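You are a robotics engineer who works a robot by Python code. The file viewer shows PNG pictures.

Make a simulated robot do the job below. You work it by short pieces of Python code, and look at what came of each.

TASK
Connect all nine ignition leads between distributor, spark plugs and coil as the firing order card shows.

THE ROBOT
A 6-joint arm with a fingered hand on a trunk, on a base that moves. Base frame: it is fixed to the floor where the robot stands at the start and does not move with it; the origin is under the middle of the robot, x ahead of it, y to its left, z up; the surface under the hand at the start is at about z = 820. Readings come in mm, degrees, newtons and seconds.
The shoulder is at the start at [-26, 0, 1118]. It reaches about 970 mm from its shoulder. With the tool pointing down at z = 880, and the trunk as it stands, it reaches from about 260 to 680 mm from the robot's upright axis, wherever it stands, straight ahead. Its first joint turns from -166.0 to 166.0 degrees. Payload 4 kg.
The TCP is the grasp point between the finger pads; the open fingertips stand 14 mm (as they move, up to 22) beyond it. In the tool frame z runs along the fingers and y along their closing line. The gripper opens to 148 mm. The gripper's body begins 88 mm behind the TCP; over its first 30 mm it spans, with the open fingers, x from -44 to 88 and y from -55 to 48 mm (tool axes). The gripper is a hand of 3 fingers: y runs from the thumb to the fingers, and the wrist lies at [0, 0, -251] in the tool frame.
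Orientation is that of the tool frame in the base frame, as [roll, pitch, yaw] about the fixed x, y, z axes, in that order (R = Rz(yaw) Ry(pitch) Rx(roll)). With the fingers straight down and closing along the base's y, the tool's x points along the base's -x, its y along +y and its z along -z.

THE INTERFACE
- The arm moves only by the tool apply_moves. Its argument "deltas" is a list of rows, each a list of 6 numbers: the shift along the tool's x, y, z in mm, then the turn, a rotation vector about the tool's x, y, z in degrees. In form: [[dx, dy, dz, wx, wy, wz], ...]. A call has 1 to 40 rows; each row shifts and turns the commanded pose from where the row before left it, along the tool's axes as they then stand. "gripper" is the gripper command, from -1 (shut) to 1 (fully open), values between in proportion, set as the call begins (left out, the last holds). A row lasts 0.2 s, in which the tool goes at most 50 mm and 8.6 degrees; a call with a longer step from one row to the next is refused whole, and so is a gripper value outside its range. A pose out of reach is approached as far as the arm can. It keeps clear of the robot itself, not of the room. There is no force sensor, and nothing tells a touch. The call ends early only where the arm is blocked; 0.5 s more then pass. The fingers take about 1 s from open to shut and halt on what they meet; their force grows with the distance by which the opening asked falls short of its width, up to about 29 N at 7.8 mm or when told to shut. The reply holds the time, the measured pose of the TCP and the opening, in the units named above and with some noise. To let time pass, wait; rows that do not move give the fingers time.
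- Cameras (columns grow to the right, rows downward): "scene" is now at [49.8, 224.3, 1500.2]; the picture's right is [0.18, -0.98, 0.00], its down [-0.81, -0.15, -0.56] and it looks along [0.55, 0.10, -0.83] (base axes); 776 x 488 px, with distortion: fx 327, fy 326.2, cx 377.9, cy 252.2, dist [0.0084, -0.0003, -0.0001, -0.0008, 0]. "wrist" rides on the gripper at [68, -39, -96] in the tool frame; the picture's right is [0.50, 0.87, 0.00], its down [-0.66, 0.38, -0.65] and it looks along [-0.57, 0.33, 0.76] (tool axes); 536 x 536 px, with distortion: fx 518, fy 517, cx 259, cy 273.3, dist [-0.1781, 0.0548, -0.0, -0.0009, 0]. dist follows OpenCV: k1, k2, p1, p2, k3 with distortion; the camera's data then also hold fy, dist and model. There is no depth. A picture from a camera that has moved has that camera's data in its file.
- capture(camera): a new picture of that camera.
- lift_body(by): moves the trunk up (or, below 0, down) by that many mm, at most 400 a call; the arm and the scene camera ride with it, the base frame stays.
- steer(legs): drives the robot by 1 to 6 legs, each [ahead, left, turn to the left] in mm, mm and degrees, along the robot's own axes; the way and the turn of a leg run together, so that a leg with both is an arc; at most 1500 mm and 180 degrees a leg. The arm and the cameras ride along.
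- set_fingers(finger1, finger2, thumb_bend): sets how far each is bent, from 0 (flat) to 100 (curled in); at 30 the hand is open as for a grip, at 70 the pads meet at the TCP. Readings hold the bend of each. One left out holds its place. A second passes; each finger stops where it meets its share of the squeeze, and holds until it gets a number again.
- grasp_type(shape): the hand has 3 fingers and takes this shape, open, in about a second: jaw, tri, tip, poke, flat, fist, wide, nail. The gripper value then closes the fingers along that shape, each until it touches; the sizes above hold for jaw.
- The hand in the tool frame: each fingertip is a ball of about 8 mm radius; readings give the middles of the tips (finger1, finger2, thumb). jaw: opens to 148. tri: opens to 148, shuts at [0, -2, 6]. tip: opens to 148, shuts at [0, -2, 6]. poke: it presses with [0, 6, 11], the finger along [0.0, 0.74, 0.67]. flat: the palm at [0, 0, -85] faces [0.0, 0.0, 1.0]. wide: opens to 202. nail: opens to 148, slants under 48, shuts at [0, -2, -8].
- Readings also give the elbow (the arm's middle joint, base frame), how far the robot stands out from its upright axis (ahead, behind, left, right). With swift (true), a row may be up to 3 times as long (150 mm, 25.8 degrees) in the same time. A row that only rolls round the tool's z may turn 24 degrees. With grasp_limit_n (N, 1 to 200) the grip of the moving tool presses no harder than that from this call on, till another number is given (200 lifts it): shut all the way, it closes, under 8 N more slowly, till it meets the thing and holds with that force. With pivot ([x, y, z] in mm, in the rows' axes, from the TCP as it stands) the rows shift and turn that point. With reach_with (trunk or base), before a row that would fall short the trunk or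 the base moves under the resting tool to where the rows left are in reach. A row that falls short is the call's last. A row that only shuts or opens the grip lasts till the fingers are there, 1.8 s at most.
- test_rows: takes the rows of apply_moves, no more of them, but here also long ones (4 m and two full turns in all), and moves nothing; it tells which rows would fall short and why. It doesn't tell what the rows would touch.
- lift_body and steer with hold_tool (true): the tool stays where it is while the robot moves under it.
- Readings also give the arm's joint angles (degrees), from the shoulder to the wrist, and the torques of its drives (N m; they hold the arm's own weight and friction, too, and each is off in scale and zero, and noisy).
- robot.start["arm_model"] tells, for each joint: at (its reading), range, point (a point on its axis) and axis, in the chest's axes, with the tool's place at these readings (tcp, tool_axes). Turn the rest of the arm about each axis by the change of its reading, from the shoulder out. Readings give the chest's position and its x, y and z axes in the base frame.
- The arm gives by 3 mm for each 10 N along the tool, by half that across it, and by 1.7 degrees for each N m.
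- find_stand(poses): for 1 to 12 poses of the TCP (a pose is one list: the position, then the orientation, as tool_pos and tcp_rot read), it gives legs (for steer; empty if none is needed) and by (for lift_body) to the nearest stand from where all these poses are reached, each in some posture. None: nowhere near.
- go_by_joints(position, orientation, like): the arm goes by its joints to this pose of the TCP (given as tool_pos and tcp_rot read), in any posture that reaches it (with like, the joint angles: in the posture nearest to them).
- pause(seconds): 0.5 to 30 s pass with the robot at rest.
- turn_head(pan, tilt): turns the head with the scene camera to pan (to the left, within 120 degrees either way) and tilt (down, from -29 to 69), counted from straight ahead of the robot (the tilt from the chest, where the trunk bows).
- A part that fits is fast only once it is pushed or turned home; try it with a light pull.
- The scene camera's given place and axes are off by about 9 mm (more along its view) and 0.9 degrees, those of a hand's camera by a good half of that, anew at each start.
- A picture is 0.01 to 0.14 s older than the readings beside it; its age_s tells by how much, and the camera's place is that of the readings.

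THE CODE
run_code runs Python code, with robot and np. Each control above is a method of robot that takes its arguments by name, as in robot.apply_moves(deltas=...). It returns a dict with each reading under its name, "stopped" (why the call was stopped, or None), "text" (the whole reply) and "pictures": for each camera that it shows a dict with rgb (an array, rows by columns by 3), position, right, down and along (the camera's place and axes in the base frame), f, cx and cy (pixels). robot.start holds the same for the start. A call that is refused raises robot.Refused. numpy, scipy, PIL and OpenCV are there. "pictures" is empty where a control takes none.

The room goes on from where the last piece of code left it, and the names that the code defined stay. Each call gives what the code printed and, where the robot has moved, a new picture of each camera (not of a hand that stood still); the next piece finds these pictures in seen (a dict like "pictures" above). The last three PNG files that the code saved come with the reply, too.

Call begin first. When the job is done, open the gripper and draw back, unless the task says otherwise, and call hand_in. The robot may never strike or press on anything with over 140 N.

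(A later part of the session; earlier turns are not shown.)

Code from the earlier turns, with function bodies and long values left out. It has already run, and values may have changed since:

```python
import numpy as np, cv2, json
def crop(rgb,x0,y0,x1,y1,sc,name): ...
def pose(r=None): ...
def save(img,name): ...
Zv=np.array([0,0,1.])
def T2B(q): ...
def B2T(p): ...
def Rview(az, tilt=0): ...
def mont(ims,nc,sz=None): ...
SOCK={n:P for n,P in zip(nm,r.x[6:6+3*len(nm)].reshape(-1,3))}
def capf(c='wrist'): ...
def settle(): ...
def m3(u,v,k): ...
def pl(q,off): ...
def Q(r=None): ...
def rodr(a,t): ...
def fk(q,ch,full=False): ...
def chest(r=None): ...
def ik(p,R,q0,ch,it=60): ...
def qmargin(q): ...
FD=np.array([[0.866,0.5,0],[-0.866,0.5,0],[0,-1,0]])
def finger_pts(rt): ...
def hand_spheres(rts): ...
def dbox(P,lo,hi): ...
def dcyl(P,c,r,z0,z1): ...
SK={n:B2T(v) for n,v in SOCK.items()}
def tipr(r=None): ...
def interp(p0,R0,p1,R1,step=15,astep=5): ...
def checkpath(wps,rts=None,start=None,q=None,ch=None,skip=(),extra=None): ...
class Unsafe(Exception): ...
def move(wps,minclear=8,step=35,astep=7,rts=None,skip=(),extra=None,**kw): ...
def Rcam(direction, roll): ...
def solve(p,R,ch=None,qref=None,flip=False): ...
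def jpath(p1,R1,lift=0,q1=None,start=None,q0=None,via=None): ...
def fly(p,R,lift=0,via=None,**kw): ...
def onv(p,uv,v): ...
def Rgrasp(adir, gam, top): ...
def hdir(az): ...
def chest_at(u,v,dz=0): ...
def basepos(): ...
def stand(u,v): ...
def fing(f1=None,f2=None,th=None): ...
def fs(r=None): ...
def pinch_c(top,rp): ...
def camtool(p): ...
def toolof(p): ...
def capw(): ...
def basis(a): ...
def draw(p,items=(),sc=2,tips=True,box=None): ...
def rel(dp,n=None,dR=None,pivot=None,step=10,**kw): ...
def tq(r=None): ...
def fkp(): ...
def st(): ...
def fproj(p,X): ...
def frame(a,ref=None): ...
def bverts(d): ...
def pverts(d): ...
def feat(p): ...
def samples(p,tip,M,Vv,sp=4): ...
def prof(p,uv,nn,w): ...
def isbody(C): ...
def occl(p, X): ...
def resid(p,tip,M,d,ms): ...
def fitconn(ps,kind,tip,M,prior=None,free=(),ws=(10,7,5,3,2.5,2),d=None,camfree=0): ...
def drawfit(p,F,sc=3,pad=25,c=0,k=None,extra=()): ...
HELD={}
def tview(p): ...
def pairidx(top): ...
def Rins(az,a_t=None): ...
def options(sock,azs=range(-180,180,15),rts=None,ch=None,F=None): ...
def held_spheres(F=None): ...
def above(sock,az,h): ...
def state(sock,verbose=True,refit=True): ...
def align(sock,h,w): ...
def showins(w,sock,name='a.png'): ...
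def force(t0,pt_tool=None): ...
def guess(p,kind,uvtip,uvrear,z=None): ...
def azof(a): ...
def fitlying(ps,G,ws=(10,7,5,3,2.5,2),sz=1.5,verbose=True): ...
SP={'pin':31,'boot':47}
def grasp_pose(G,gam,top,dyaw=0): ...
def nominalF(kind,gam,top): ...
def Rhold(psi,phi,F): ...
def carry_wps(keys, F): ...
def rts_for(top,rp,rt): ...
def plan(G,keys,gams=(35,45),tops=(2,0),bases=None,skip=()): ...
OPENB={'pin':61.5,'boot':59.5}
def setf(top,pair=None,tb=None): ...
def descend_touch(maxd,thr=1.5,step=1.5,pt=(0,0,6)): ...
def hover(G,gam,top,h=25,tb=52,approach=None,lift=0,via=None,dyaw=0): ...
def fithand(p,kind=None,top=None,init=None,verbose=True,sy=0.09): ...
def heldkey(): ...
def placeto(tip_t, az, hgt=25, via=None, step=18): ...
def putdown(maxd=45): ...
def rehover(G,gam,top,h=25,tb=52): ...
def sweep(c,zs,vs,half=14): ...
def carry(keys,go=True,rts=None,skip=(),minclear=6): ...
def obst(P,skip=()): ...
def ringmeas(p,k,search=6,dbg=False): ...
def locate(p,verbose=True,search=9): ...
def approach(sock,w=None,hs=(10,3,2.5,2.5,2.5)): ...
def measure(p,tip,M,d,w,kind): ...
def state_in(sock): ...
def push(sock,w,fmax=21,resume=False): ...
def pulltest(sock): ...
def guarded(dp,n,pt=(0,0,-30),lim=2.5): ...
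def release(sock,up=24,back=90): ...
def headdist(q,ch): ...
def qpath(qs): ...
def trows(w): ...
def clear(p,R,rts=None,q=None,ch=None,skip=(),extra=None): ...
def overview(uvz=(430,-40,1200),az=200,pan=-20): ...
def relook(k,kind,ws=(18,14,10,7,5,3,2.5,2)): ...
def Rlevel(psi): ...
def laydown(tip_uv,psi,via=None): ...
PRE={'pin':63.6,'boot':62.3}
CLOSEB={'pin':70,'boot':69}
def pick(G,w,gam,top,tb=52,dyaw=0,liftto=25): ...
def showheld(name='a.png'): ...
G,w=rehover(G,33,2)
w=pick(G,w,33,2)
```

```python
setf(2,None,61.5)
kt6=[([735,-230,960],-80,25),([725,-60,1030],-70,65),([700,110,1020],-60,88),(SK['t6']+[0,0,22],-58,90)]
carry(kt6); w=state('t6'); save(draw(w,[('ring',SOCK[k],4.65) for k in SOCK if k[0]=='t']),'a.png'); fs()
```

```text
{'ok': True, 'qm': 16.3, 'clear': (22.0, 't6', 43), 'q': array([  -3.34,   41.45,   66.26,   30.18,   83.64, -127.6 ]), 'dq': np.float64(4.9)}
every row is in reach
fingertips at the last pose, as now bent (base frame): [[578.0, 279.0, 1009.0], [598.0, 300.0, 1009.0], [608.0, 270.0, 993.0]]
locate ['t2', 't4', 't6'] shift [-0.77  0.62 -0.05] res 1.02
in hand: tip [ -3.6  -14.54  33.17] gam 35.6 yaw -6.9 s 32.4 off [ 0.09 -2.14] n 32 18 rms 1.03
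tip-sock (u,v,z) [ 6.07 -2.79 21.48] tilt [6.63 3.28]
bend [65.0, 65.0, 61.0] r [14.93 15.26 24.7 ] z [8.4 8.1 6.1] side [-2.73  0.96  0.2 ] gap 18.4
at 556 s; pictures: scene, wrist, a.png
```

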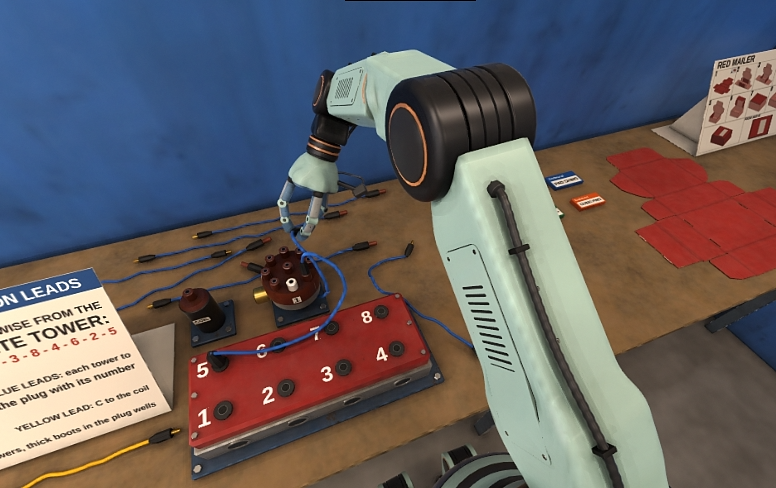

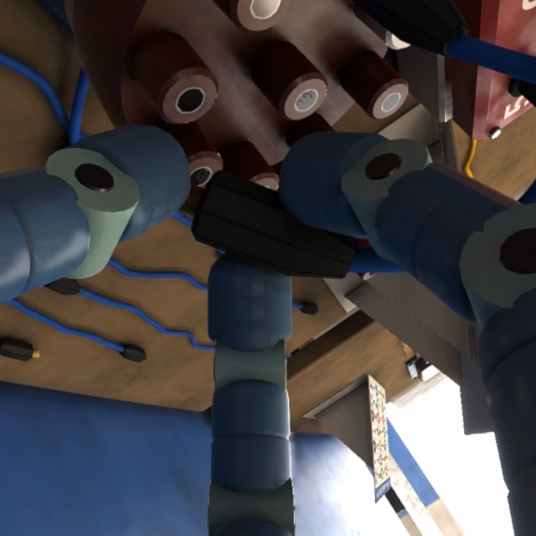

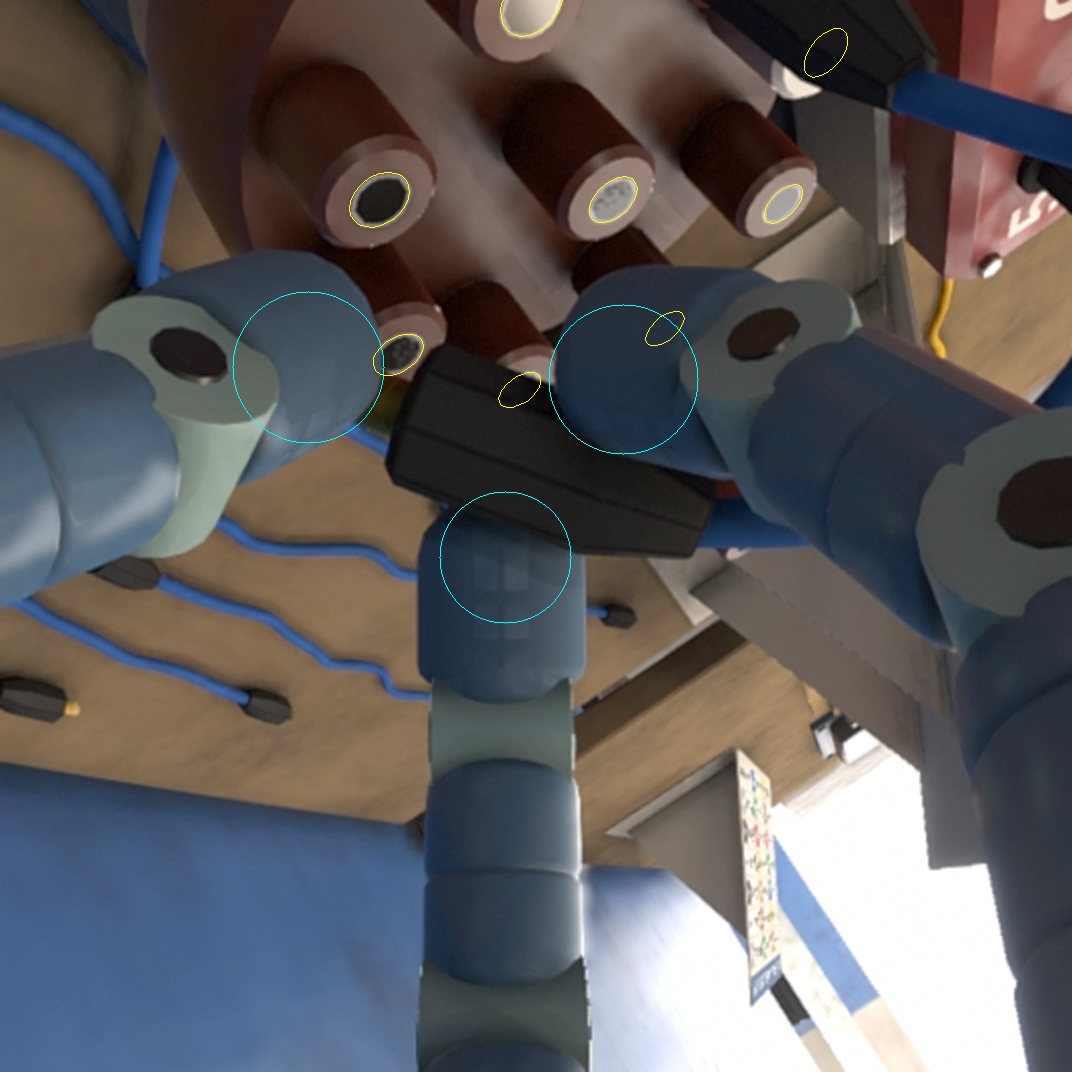

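```python
s_=capf('scene'); crop(s_['rgb'],220,170,400,370,6,'a.png')
HELD['g']=72; HELD['F']=fithand(w); showheld('b.png'); print(tq())
```

```text
in hand: tip [ -8.53 -24.57  18.38] gam 74.2 yaw -15.5 s 33.3 off [0.05 1.42] n 65 58 rms 0.53
[ -0.02 -22.16  -7.53   0.52   0.52  -0.01]
at 556 s; pictures: a.png, b.png
```

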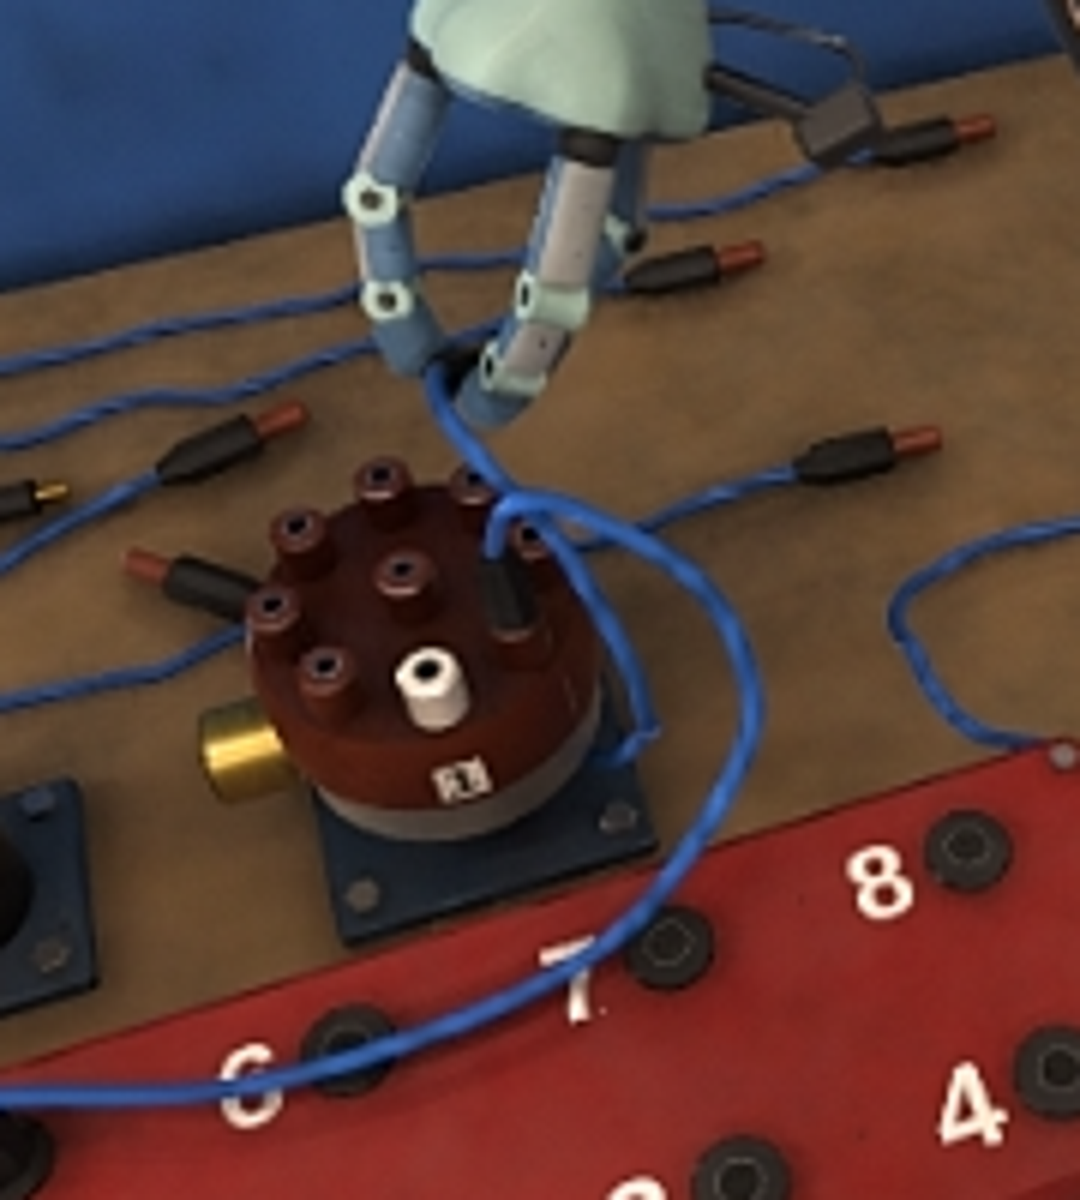

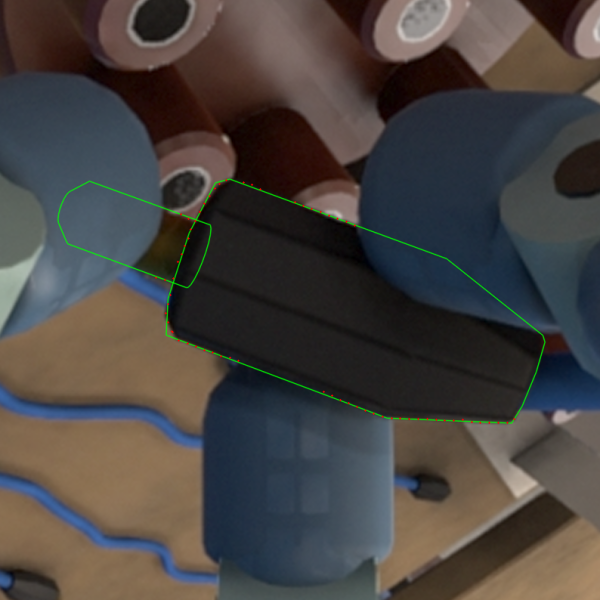

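```python
p,R=pose(); move([(p+T2B([60,-40,30]),R)],step=15,extra=held_spheres()); print(tq())
setf(2,None,52)
G,w=laydown([735,-270],-88,via=[T2B([725,-80,1050]),T2B([735,-220,950])]); save(drawfit(w,G,k=0),'b.png')
s_=capf('scene'); crop(s_['rgb'],130,150,530,420,3.5,'a.png')
```

```text
[  0.24 -24.87  -7.76   0.57   0.29  -0.05]
in hand: tip [ -6.16 -27.6   17.17] gam 77.8 yaw -9.1 s 36.1 off [0.18 2.45] n 106 80 rms 0.80
put down 7.5 [-0.31  1.05  3.14]
pin tip [ 731.09 -273.4   824.79] az -96.4 pitch -3.9 roll 3 n 109 102 rms 0.45
at 584 s; pictures: scene, wrist, b.png, a.png
```

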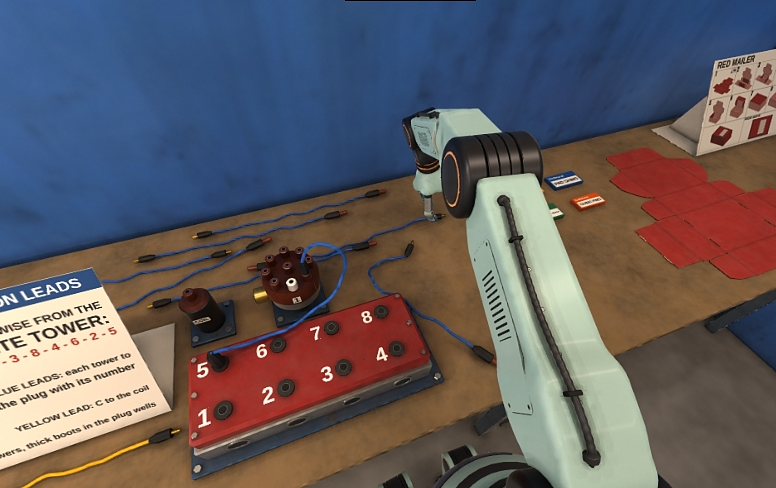

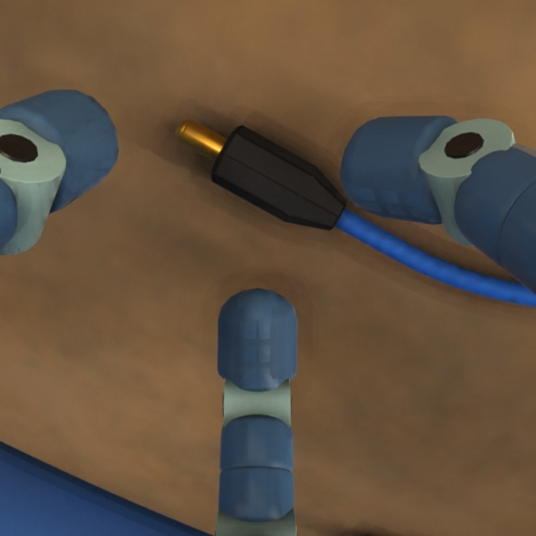

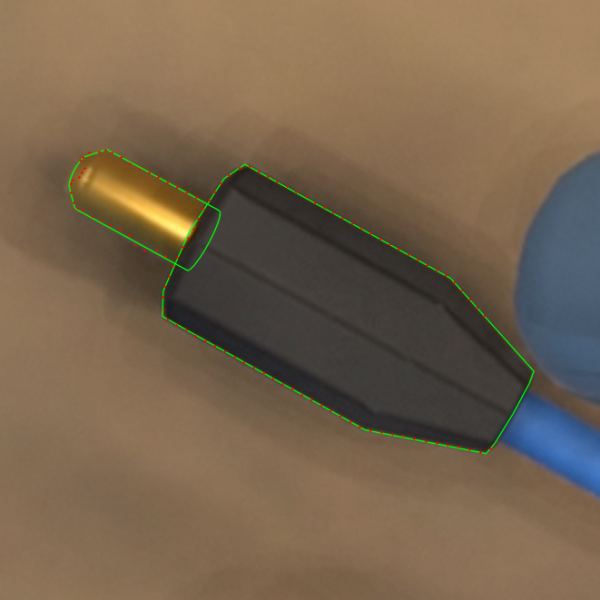

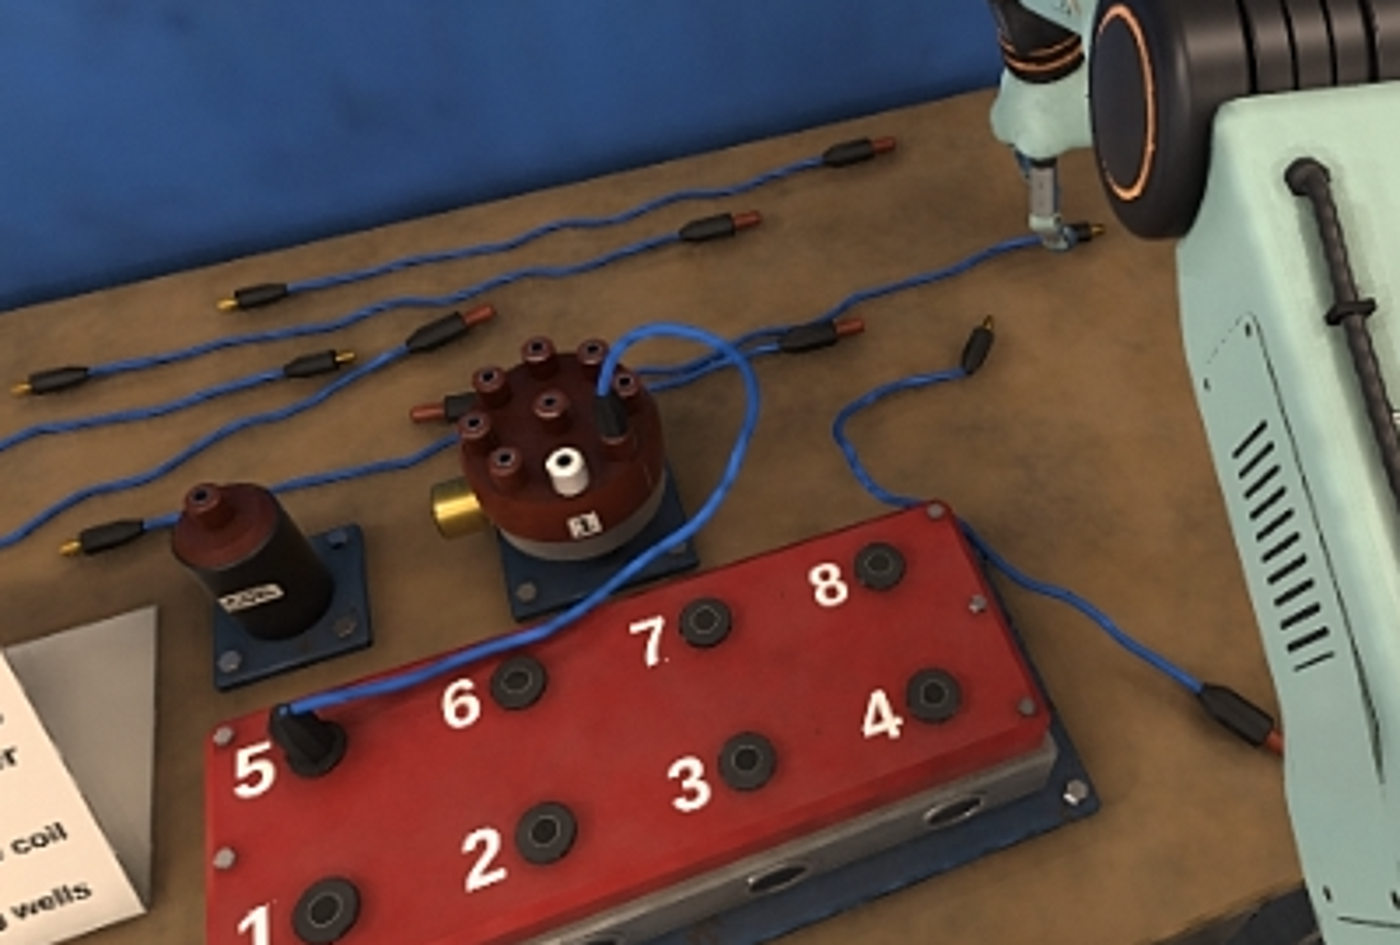

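```python
G,w=rehover(G,34,2); assert G['inl']>0.8*G['n']
w=pick(G,w,34,2,liftto=14); ims=[showheld(None)]
for b in [64,67,69,70,71]:
    fing(th=b); settle(); w=capw(); F=fithand(w,init=HELD['F']); fs(); ims.append(drawfit(F['q'],F,k=0)); HELD['F']=F
    if F['g']<24: break
save(mont(ims,3),'a.png')
```

```text
pin tip [ 731.39 -274.5   826.45] az -97.5 pitch -0.8 roll 2 n 87 86 rms 0.23
pre [20.79 22.24] touch after 6.0 [ 0.29 -0.93  3.25] [21.45 19.91]
Fz -0.4 bend [64.0, 65.0, 52.0] r [16.86 16.46 40.4 ] z [9.4 8.4 5.2] side [-1.19  1.88 -0.3 ] gap 35.0
in hand: tip [-0.4  -9.89 36.93] gam 34.4 yaw -0.5 s 32.7 off [-0.01  1.88] n 79 78 rms 0.31
bend [64.0, 65.0, 52.0] r [16.86 16.46 40.4 ] z [9.4 8.4 5.2] side [-1.19  1.88 -0.3 ] gap 35.1
in hand: tip [-0.36 -9.9  36.86] gam 34.4 yaw -0.6 s 32.6 off [0.03 1.85] n 72 71 rms 0.33
bend [64.0, 65.0, 64.0] r [16.86 16.46 18.8 ] z [9.4 8.4 6.3] side [-1.19  1.88  0.4 ] gap 14.8
in hand: tip [-0.38 -9.98 36.76] gam 34.4 yaw -0.7 s 32.6 off [0.07 1.75] n 47 45 rms 0.41
bend [64.0, 65.0, 67.0] r [16.86 16.46 13.  ] z [9.4 8.4 5.7] side [-1.19  1.88 -0.1 ] gap 9.8
in hand: tip [-0.37 -9.99 36.76] gam 34.5 yaw -0.6 s 32.6 off [0.06 1.76] n 40 37 rms 0.48
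bend [64.0, 65.0, 69.0] r [16.86 16.46 10.8 ] z [9.4 8.4 5.8] side [-1.19  1.88 -0.1 ] gap 7.3
in hand: tip [-0.38 -7.93 37.89] gam 31.9 yaw -0.5 s 32.5 off [0.02 2.63] n 36 33 rms 0.52
bend [64.0, 65.0, 70.0] r [16.86 16.46  8.2 ] z [9.4 8.4 5.5] side [-1.19  1.88  0.6 ] gap 6.2
in hand: tip [-0.27 -8.75 37.34] gam 33.5 yaw -0.7 s 33.0 off [-0.43  2.56] n 38 36 rms 0.51
bend [64.0, 65.0, 70.0] r [16.85 15.18  6.7 ] z [8.7 8.1 5.7] side [-0.61  0.91 -0.6 ] gap 6.2
at 610 s; pictures: scene, wrist, a.png
```

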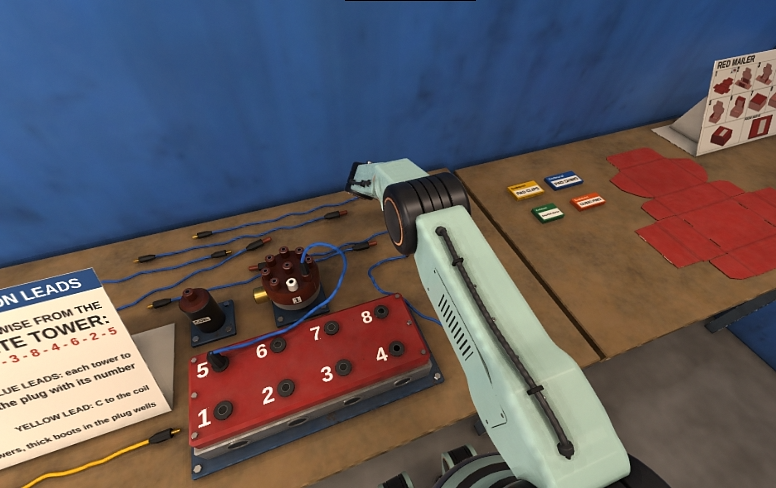

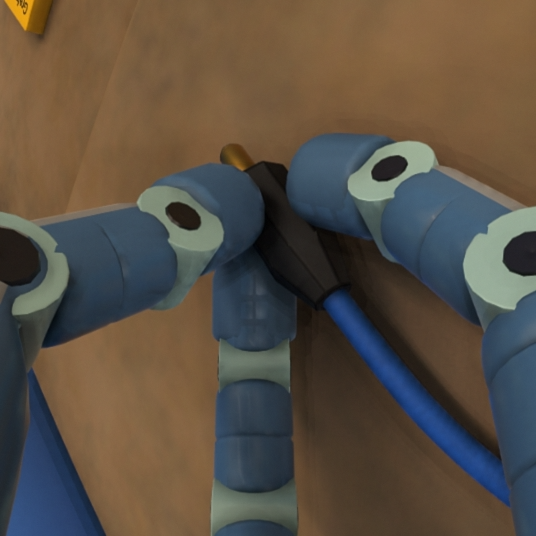

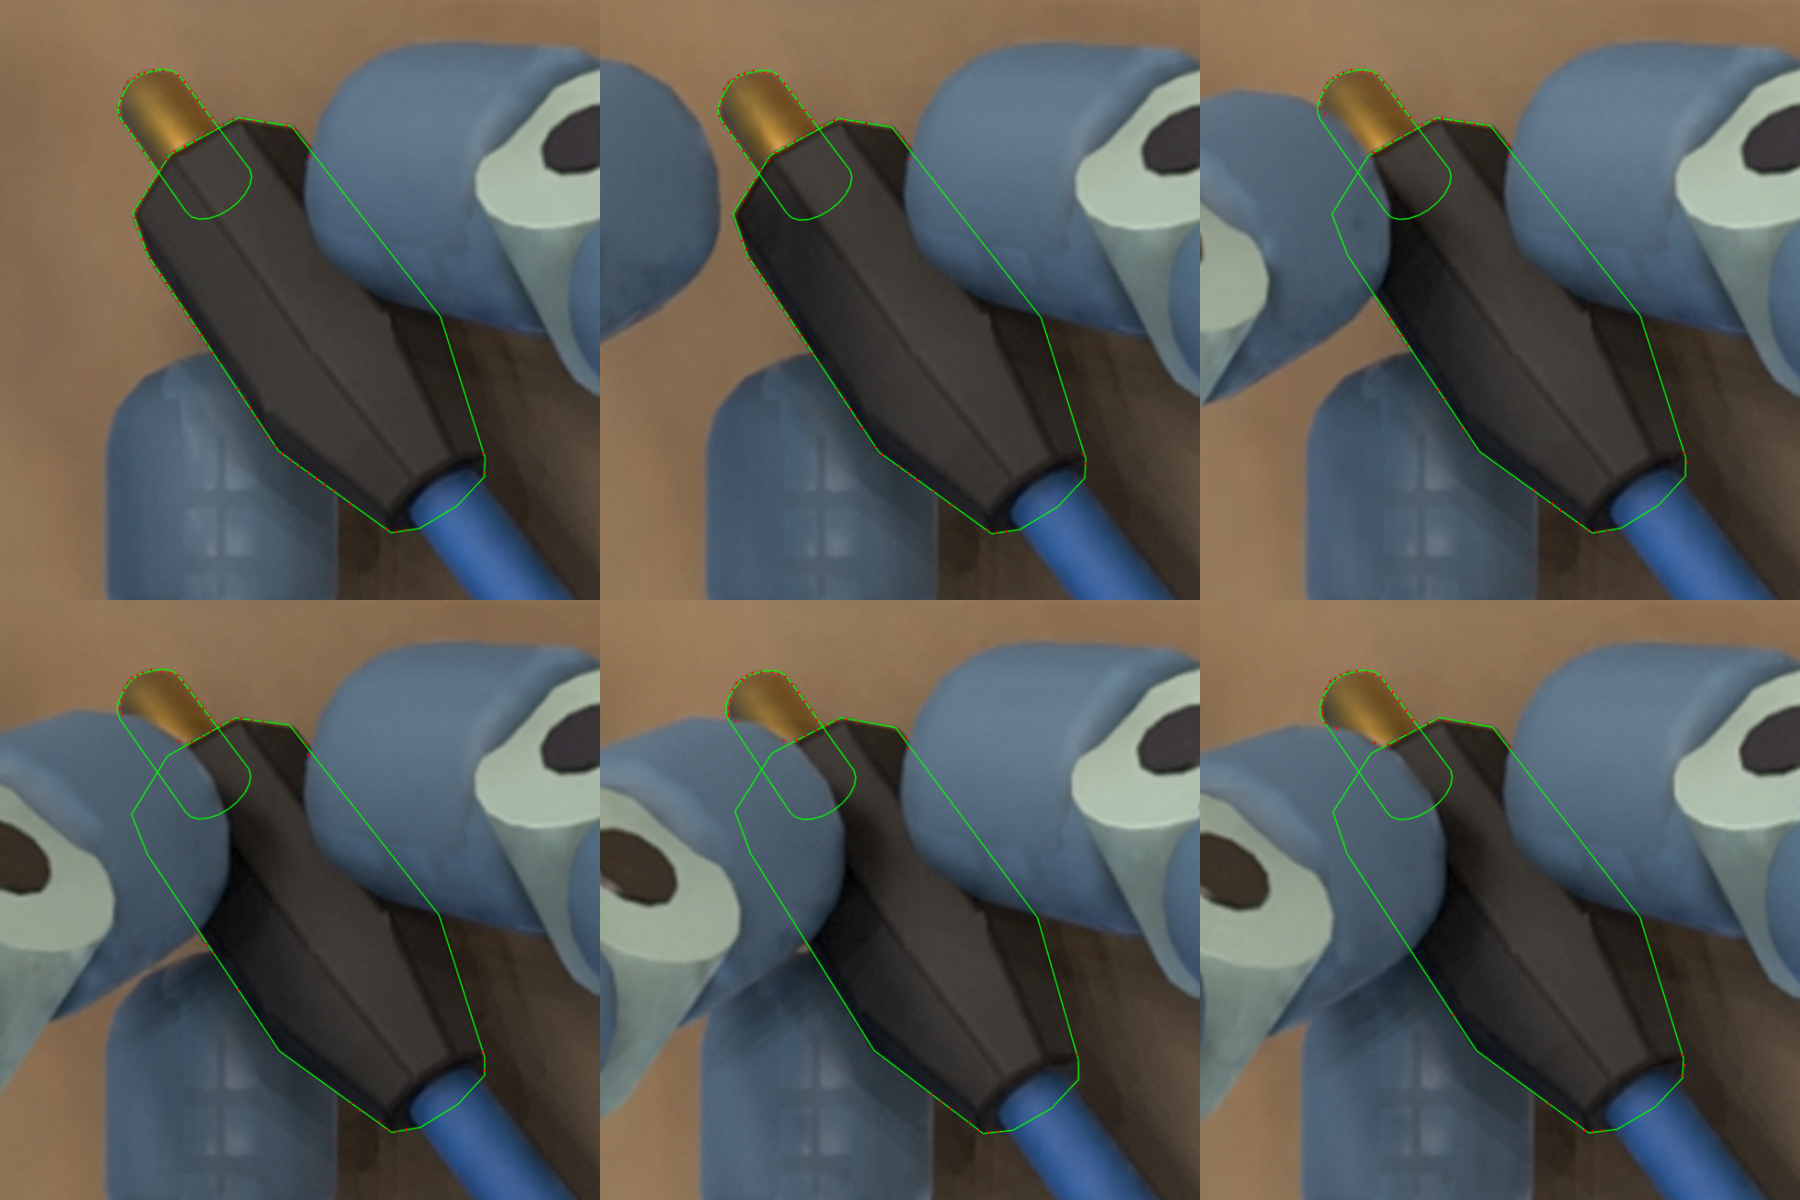

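```python
ims=[]
for b in [72,73]:
    fing(th=b); settle(); w=capw(); F=fithand(w,init=HELD['F']); fs(); ims.append(drawfit(F['q'],F,k=0)); HELD['F']=F
fing(th=60); settle(); w=capw(); F=fithand(w,init=HELD['F']); fs(); ims.append(drawfit(F['q'],F,k=0)); HELD['F']=F
save(mont(ims,3),'b.png')
k=heldkey(); putdown(); HELD.pop('F'); G5,w=relook(k,'pin')
rel([0,0,90],step=25)
fly(T2B([500,-170,1100]),Rview(170,0)); stand(-20,70)
s_=capf('scene'); crop(s_['rgb'],330,150,560,350,5,'a.png')
```

```text
in hand: tip [ 0.43 -8.59 35.31] gam 36.5 yaw 0.4 s 31.5 off [0.06 1.63] n 36 33 rms 0.51
bend [64.0, 64.0, 74.0] r [17.55 16.71  2.2 ] z [8.8 9.3 2.6] side [0.6  0.06 0.6 ] gap 4.6
in hand: tip [-0.33 -8.52 37.09] gam 35.5 yaw -0.6 s 32.6 off [0.13 3.65] n 39 37 rms 0.45
bend [64.0, 65.0, 71.0] r [16.11 15.76  5.1 ] z [8.6 8.3 3.7] side [-0.3  0.9  0.1] gap 5.3
in hand: tip [-0.41 -9.33 37.01] gam 35.3 yaw -0.7 s 32.3 off [-0.14  3.09] n 77 76 rms 0.33
bend [64.0, 65.0, 59.0] r [15.99 15.92 26.  ] z [8.9 8.9 5.2] side [-1.5   1.22  0.1 ] gap 21.5
put down 7.5 [-0.07  0.32  1.97]
pin tip [ 733.31 -278.02  826.78] az -95.6 pitch -0.3 roll 0 n 71 70 rms 0.28
base (array([-20.4 ,  71.51]), 0.29999999999999893) None
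at 632 s; pictures: scene, wrist, b.png, a.png
```

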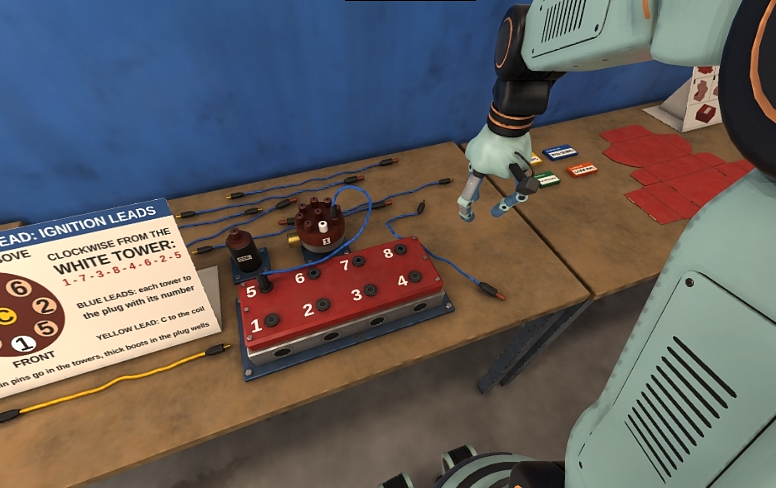

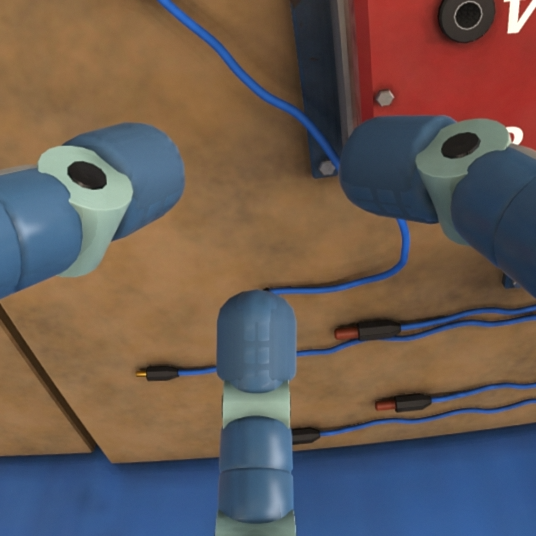

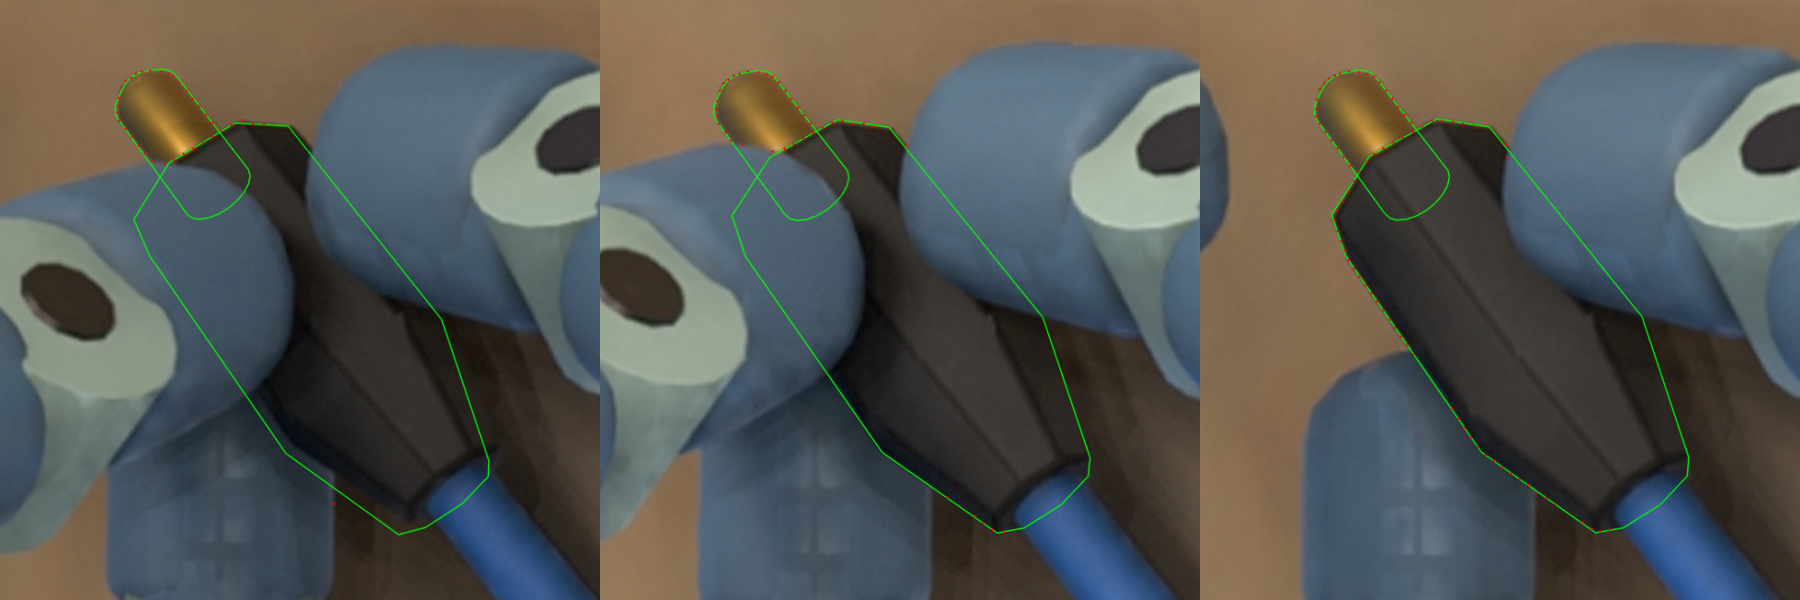

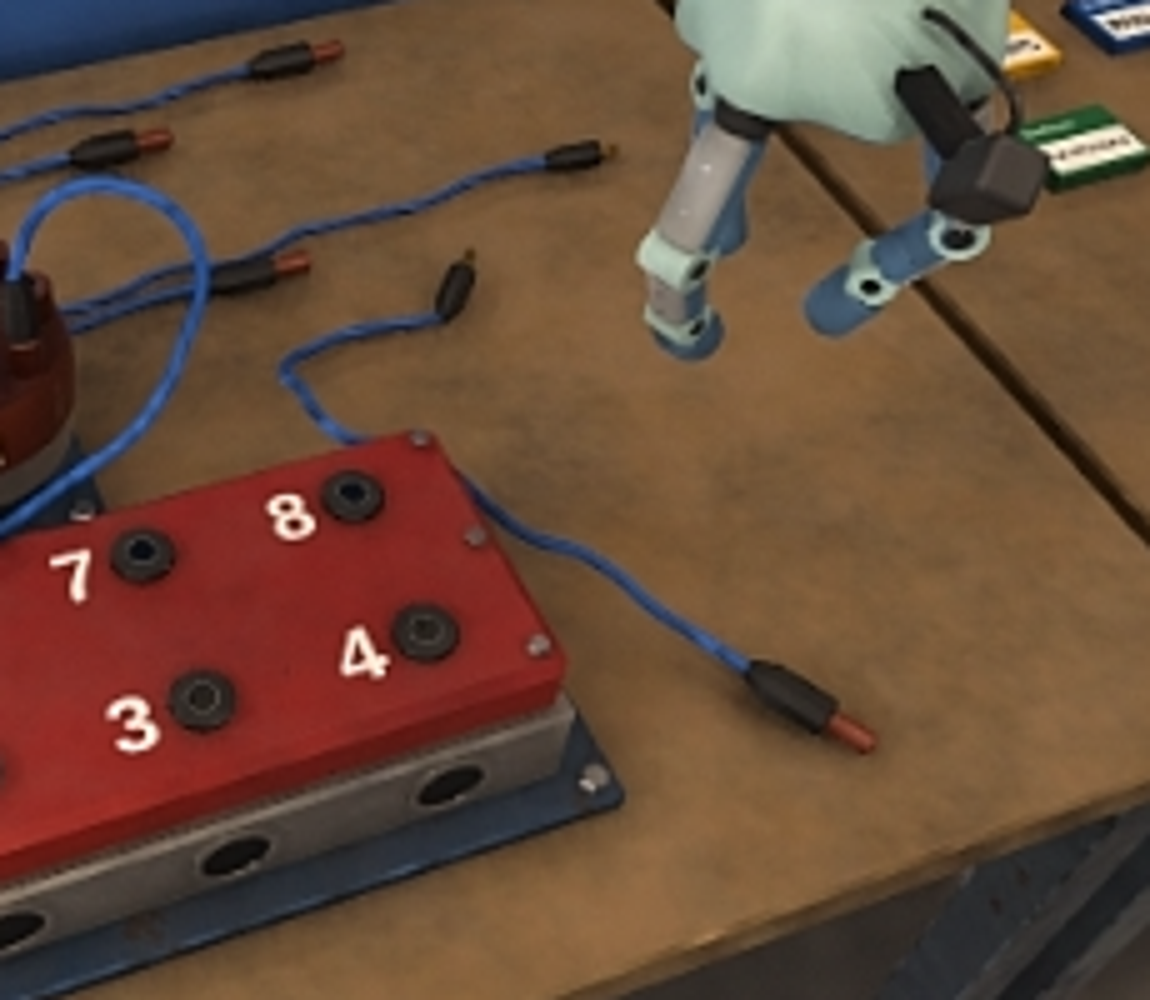

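```python
G=guess(s_,'boot',(330+875/5,150+742/5),(330+748/5,150+665/5)); print(B2T(G['tip']),azof(G['a']),G['L'])
k6=[([295,-130,960],190,25),([340,60,1000],175,65),([400,220,985],162,90),(SK['w6']+[-12,0,20],160,90)]
plan(G,k6,gams=(36,42),tops=(2,))
def look_at(G,gam,top,h=70,tb=52,via=None,lift=0):
    p,R=grasp_pose(G,gam,top); setf(top,50,tb); fly(p+Zv*h,R,via=via,lift=lift,step=30); settle(); w=capw(); return w
def autofind(w,G,verbose=True):
    best=None
    for du,dv,da in [(0,0,0),(5,0,0),(-5,0,0),(0,5,0),(0,-5,0),(0,0,12),(0,0,-12),(8,8,0),(-8,-8,0),(8,-8,0),(-8,8,0)]:
        a=hdir(azof(G['a'])+da); c=G['tip']-G['a']*30+T2B([du,dv,0]); F=fitlying([w],dict(G,tip=c+a*30,a=a),ws=(18,14,10,7,5,3,2.5,2),verbose=False)
        if best is None or F['inl']>best['inl']: best=F
        if F['inl']>0.85*F['n'] and F['n']>50: best=F; break
    return fitlying([w],best,ws=(3,2),verbose=verbose)
def thumbstop():
    F=HELD['F']; top=HELD['top']; f=FD[top]/np.linalg.norm(FD[top]); need=(8.0 if F['kind']=='pin' else 9.9)+8.3
    for b in np.arange(58,70.6,0.1):
        c=f*(27-1.87*(b-60))+[0,0,6]; v=c-F['tip']
        if np.linalg.norm(v-F['a']*(v@F['a']))<need: break
    setf(top,None,float(b)); print('thumb',round(b,1)); return b
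```

```text
[ 298.74 -177.3   827.8 ] -150.66385516129952 67.2499918078703
None 36 2 pick [ 13.  56.  82. -32.  81. -24.] (18.2, 'engine', 41) | carry True 15.4 (25.0, 'engine', 41) 8.2 [-32.  14. 123. -72.  34. 113.]
None 42 2 pick [ 14.  52.  86. -30.  75. -25.] (27.0, 'engine', 41) | carry True 11.2 (24.6, 'head', -1) 10.0 [-35.  15. 126. -85.  37. 128.]
at 632 s; pictures: none, as the robot has not moved
```

```python
def grab(G,gam,top,via=None,lift=0,h=45):
    w=look_at(G,gam,top,h=h+40,via=via,lift=lift); p,R=grasp_pose(G,gam,top); move([(p+Zv*h,R)],step=15,minclear=2); settle(); w=capw()
    G=autofind(w,G); i1=drawfit(w,G,k=0); save(i1,'a.png'); assert G['inl']>0.75*G['n'] and G['n']>30
    G,w=rehover(G,gam,top); i2=drawfit(w,G,k=0); save(mont([i1,i2],2),'a.png'); assert G['inl']>0.8*G['n'] and G['n']>50
    w=pick(G,w,gam,top); save(mont([i1,i2,showheld(None)],3),'a.png'); print(heldkey()); return w
w=grab(G,37,2)
```

```text
boot tip [ 301.06 -178.39  821.64] az -143.6 pitch -10.6 roll 0 n 126 122 rms 0.36
boot tip [ 300.82 -179.34  822.42] az -144.1 pitch -9.9 roll 1 n 109 106 rms 0.34
pre [22.81 22.47] touch after 7.0 [1.17 1.36 4.71] [22.34 23.23]
Fz 0.6 bend [63.0, 65.0, 52.0] r [17.81 14.3  40.2 ] z [10.5  8.9  6. ] side [-2.55  2.83 -0.5 ] gap 36.1
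in hand: tip [ -5.69 -22.79  52.7 ] gam 35.3 yaw -7.5 s 52.1 off [-0.24  1.58] n 110 108 rms 0.29
bend [62.0, 65.0, 52.0] r [17.81 14.3  40.2 ] z [10.5  8.9  6. ] side [-2.55  2.83 -0.5 ] gap 36.5
(array([ 298.35, -188.63,  850.81]), -136.14498543797401, 1.578285775927795)
at 658 s; pictures: scene, wrist, a.png
```

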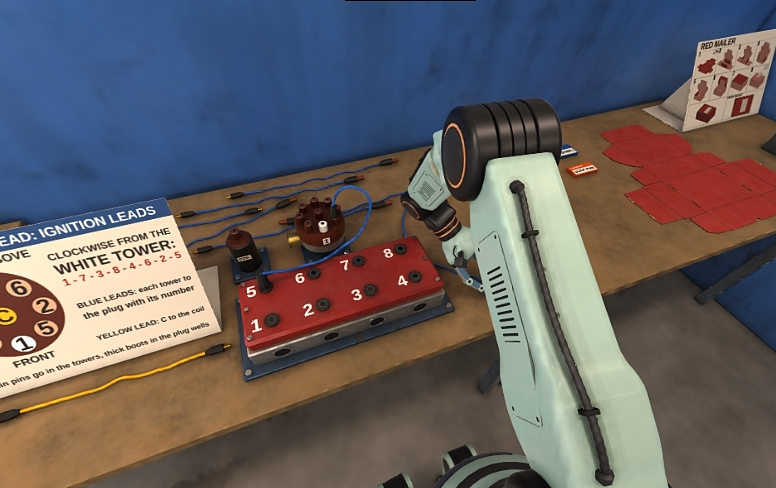

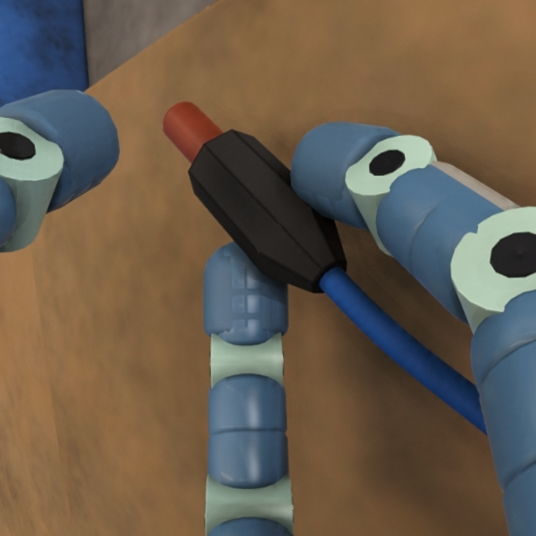

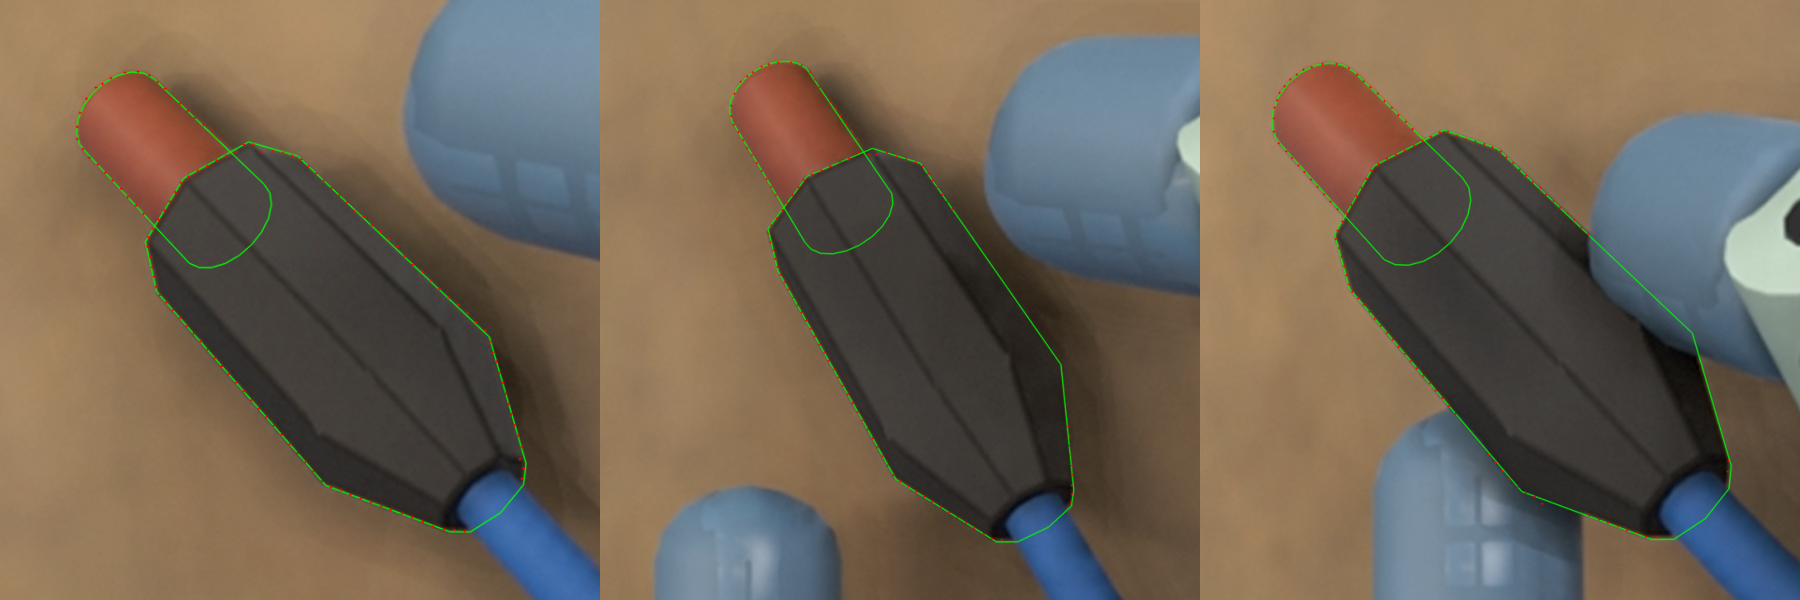

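```python
def fitanch(w,verbose=True):
    # refit with the thumb closed: the last clear fit holds the depth
    A=HELD['A']; q=tview(w); o=q['position']; mid=A['tip']-A['a']*A['d']['Lb']*0.8; vd=(mid-o)/np.linalg.norm(mid-o); e=vd-A['a']*(vd@A['a']); e/=np.linalg.norm(e)
    def prior(t,M): return [((t-M[:,2]*A['d']['Lb']*0.8)-mid)@vd/0.5,(M[:,2]-A['a'])@e/0.025]
    F=fitconn([q],A['kind'],HELD['F']['tip'],HELD['F']['M'],prior=prior,ws=(6,4,3,2.5,2)); top=HELD['top']; f=FD[top]; m=w['tips'][pairidx(top)].mean(0)
    F['g']=float(np.degrees(np.arctan2(F['a']@f,F['a'][2]))); F['s']=float((F['tip']-m)@F['a']); F['q']=q
    if verbose: print('anchored: tip moved',F['tip']-A['tip'],'gam %.1f'%F['g'],F['n'],F['inl'],'rms %.2f'%F['rms'])
    return F
def lock():
    HELD['A']=HELD['F']; thumbstop(); settle(); HELD['F']=fitanch(capw())
def peek(name='b.png'):
    w=capw(); F=fitanch(w); im=drawfit(F['q'],F,k=0); save(im,name); HELD['F']=F; return w
lock()
k6=[([290,-170,900],222,5),([310,-60,1000],190,15),([350,110,1010],160,25),([420,235,1000],140,40)]
carry(k6); peek(); print(tq())
```

```text
thumb 68.0
anchored: tip moved [-0.06  0.65  0.23] gam 34.9 78 76 rms 0.27
{'ok': True, 'qm': 21.5, 'clear': (28.4, 'engine', 25), 'q': array([-10.59,  23.76,  86.21,  10.21,  71.58,  60.03]), 'dq': np.float64(2.7)}
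every row is in reach
fingertips at the last pose, as now bent (base frame): [[402.0, 319.0, 1035.0], [380.0, 297.0, 1039.0], [376.0, 319.0, 1045.0]]
anchored: tip moved [ 0.37 -2.45 -2.53] gam 39.8 89 73 rms 0.76
[ -0.21 -18.5   -7.74   0.2    0.22  -0.05]
at 665 s; pictures: scene, wrist, b.png
```

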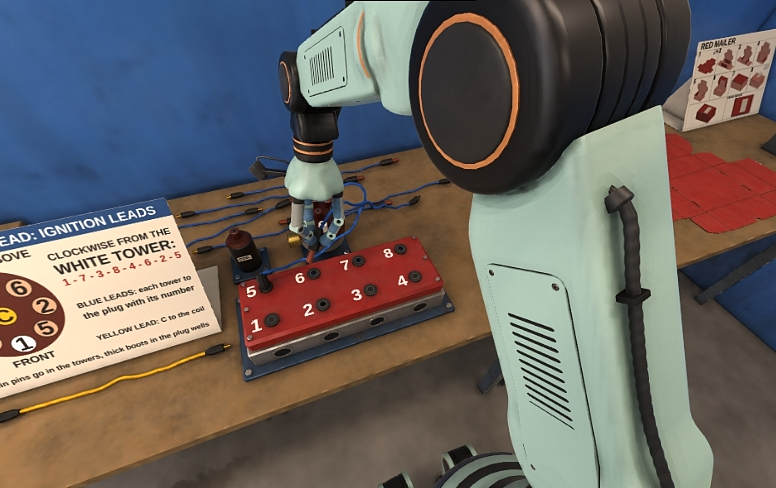

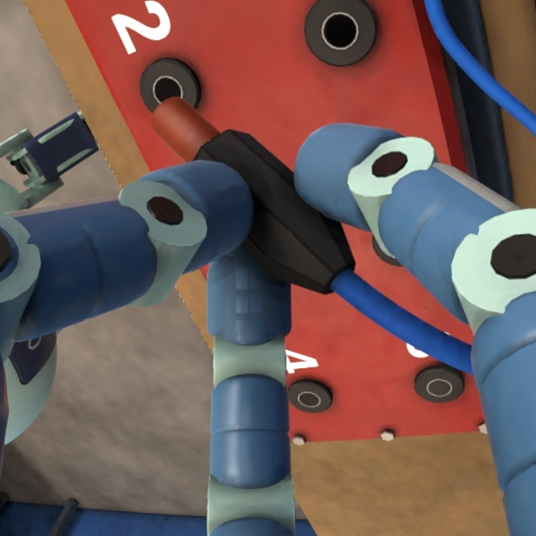

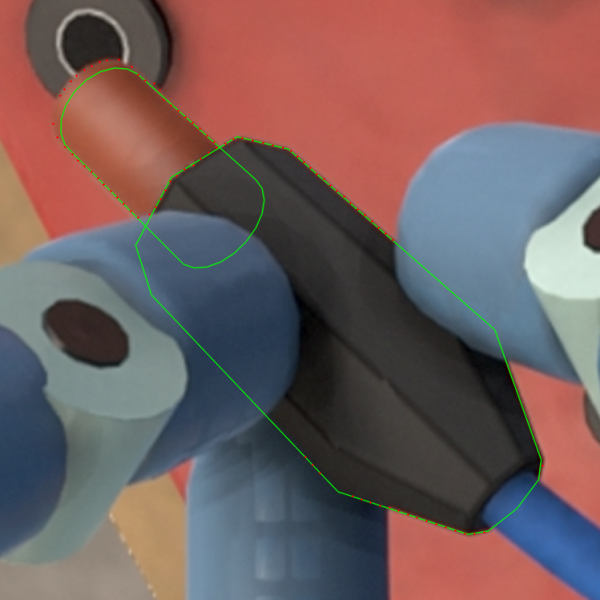

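```python
w=capw(); HELD['F']=fithand(w,init=HELD['F']); fs()
carry([([440,232,975],138,70),(SK['w6']+[-5,0,28],138,90)]); w=state('w6'); showins(w,'w6'); fs()
```

```text
in hand: tip [ -4.54 -26.71  49.49] gam 42.9 yaw -5.9 s 52.4 off [-0.28  2.41] n 91 85 rms 0.34
bend [62.0, 65.0, 67.0] r [18.19 14.96 10.5 ] z [11.2  8.2  3.2] side [-1.5   1.48  0.  ] gap 10.6
{'ok': True, 'qm': 34.7, 'clear': (28.0, 'w6', 43), 'q': array([-38.67,  21.57, 112.35, -65.1 ,  54.32, 136.42]), 'dq': np.float64(8.9)}
every row is in reach
fingertips at the last pose, as now bent (base frame): [[397.0, 343.0, 1005.0], [377.0, 319.0, 1002.0], [373.0, 340.0, 996.0]]
locate ['t1', 'w3', 'w4', 'w6'] shift [-1.12 -0.09  0.85] res 0.35
in hand: tip [ -3.62 -29.04  47.31] gam 46.4 yaw -5.0 s 52.3 off [-0.18  2.45] n 95 90 rms 0.32
tip-sock (u,v,z) [-5.    1.48 27.05] tilt [-1.38  2.91]
bend [62.0, 65.0, 67.0] r [18.19 14.96 10.5 ] z [11.2  8.2  3.2] side [-1.5   1.48  0.  ] gap 10.9
at 668 s; pictures: scene, wrist, a.png
```

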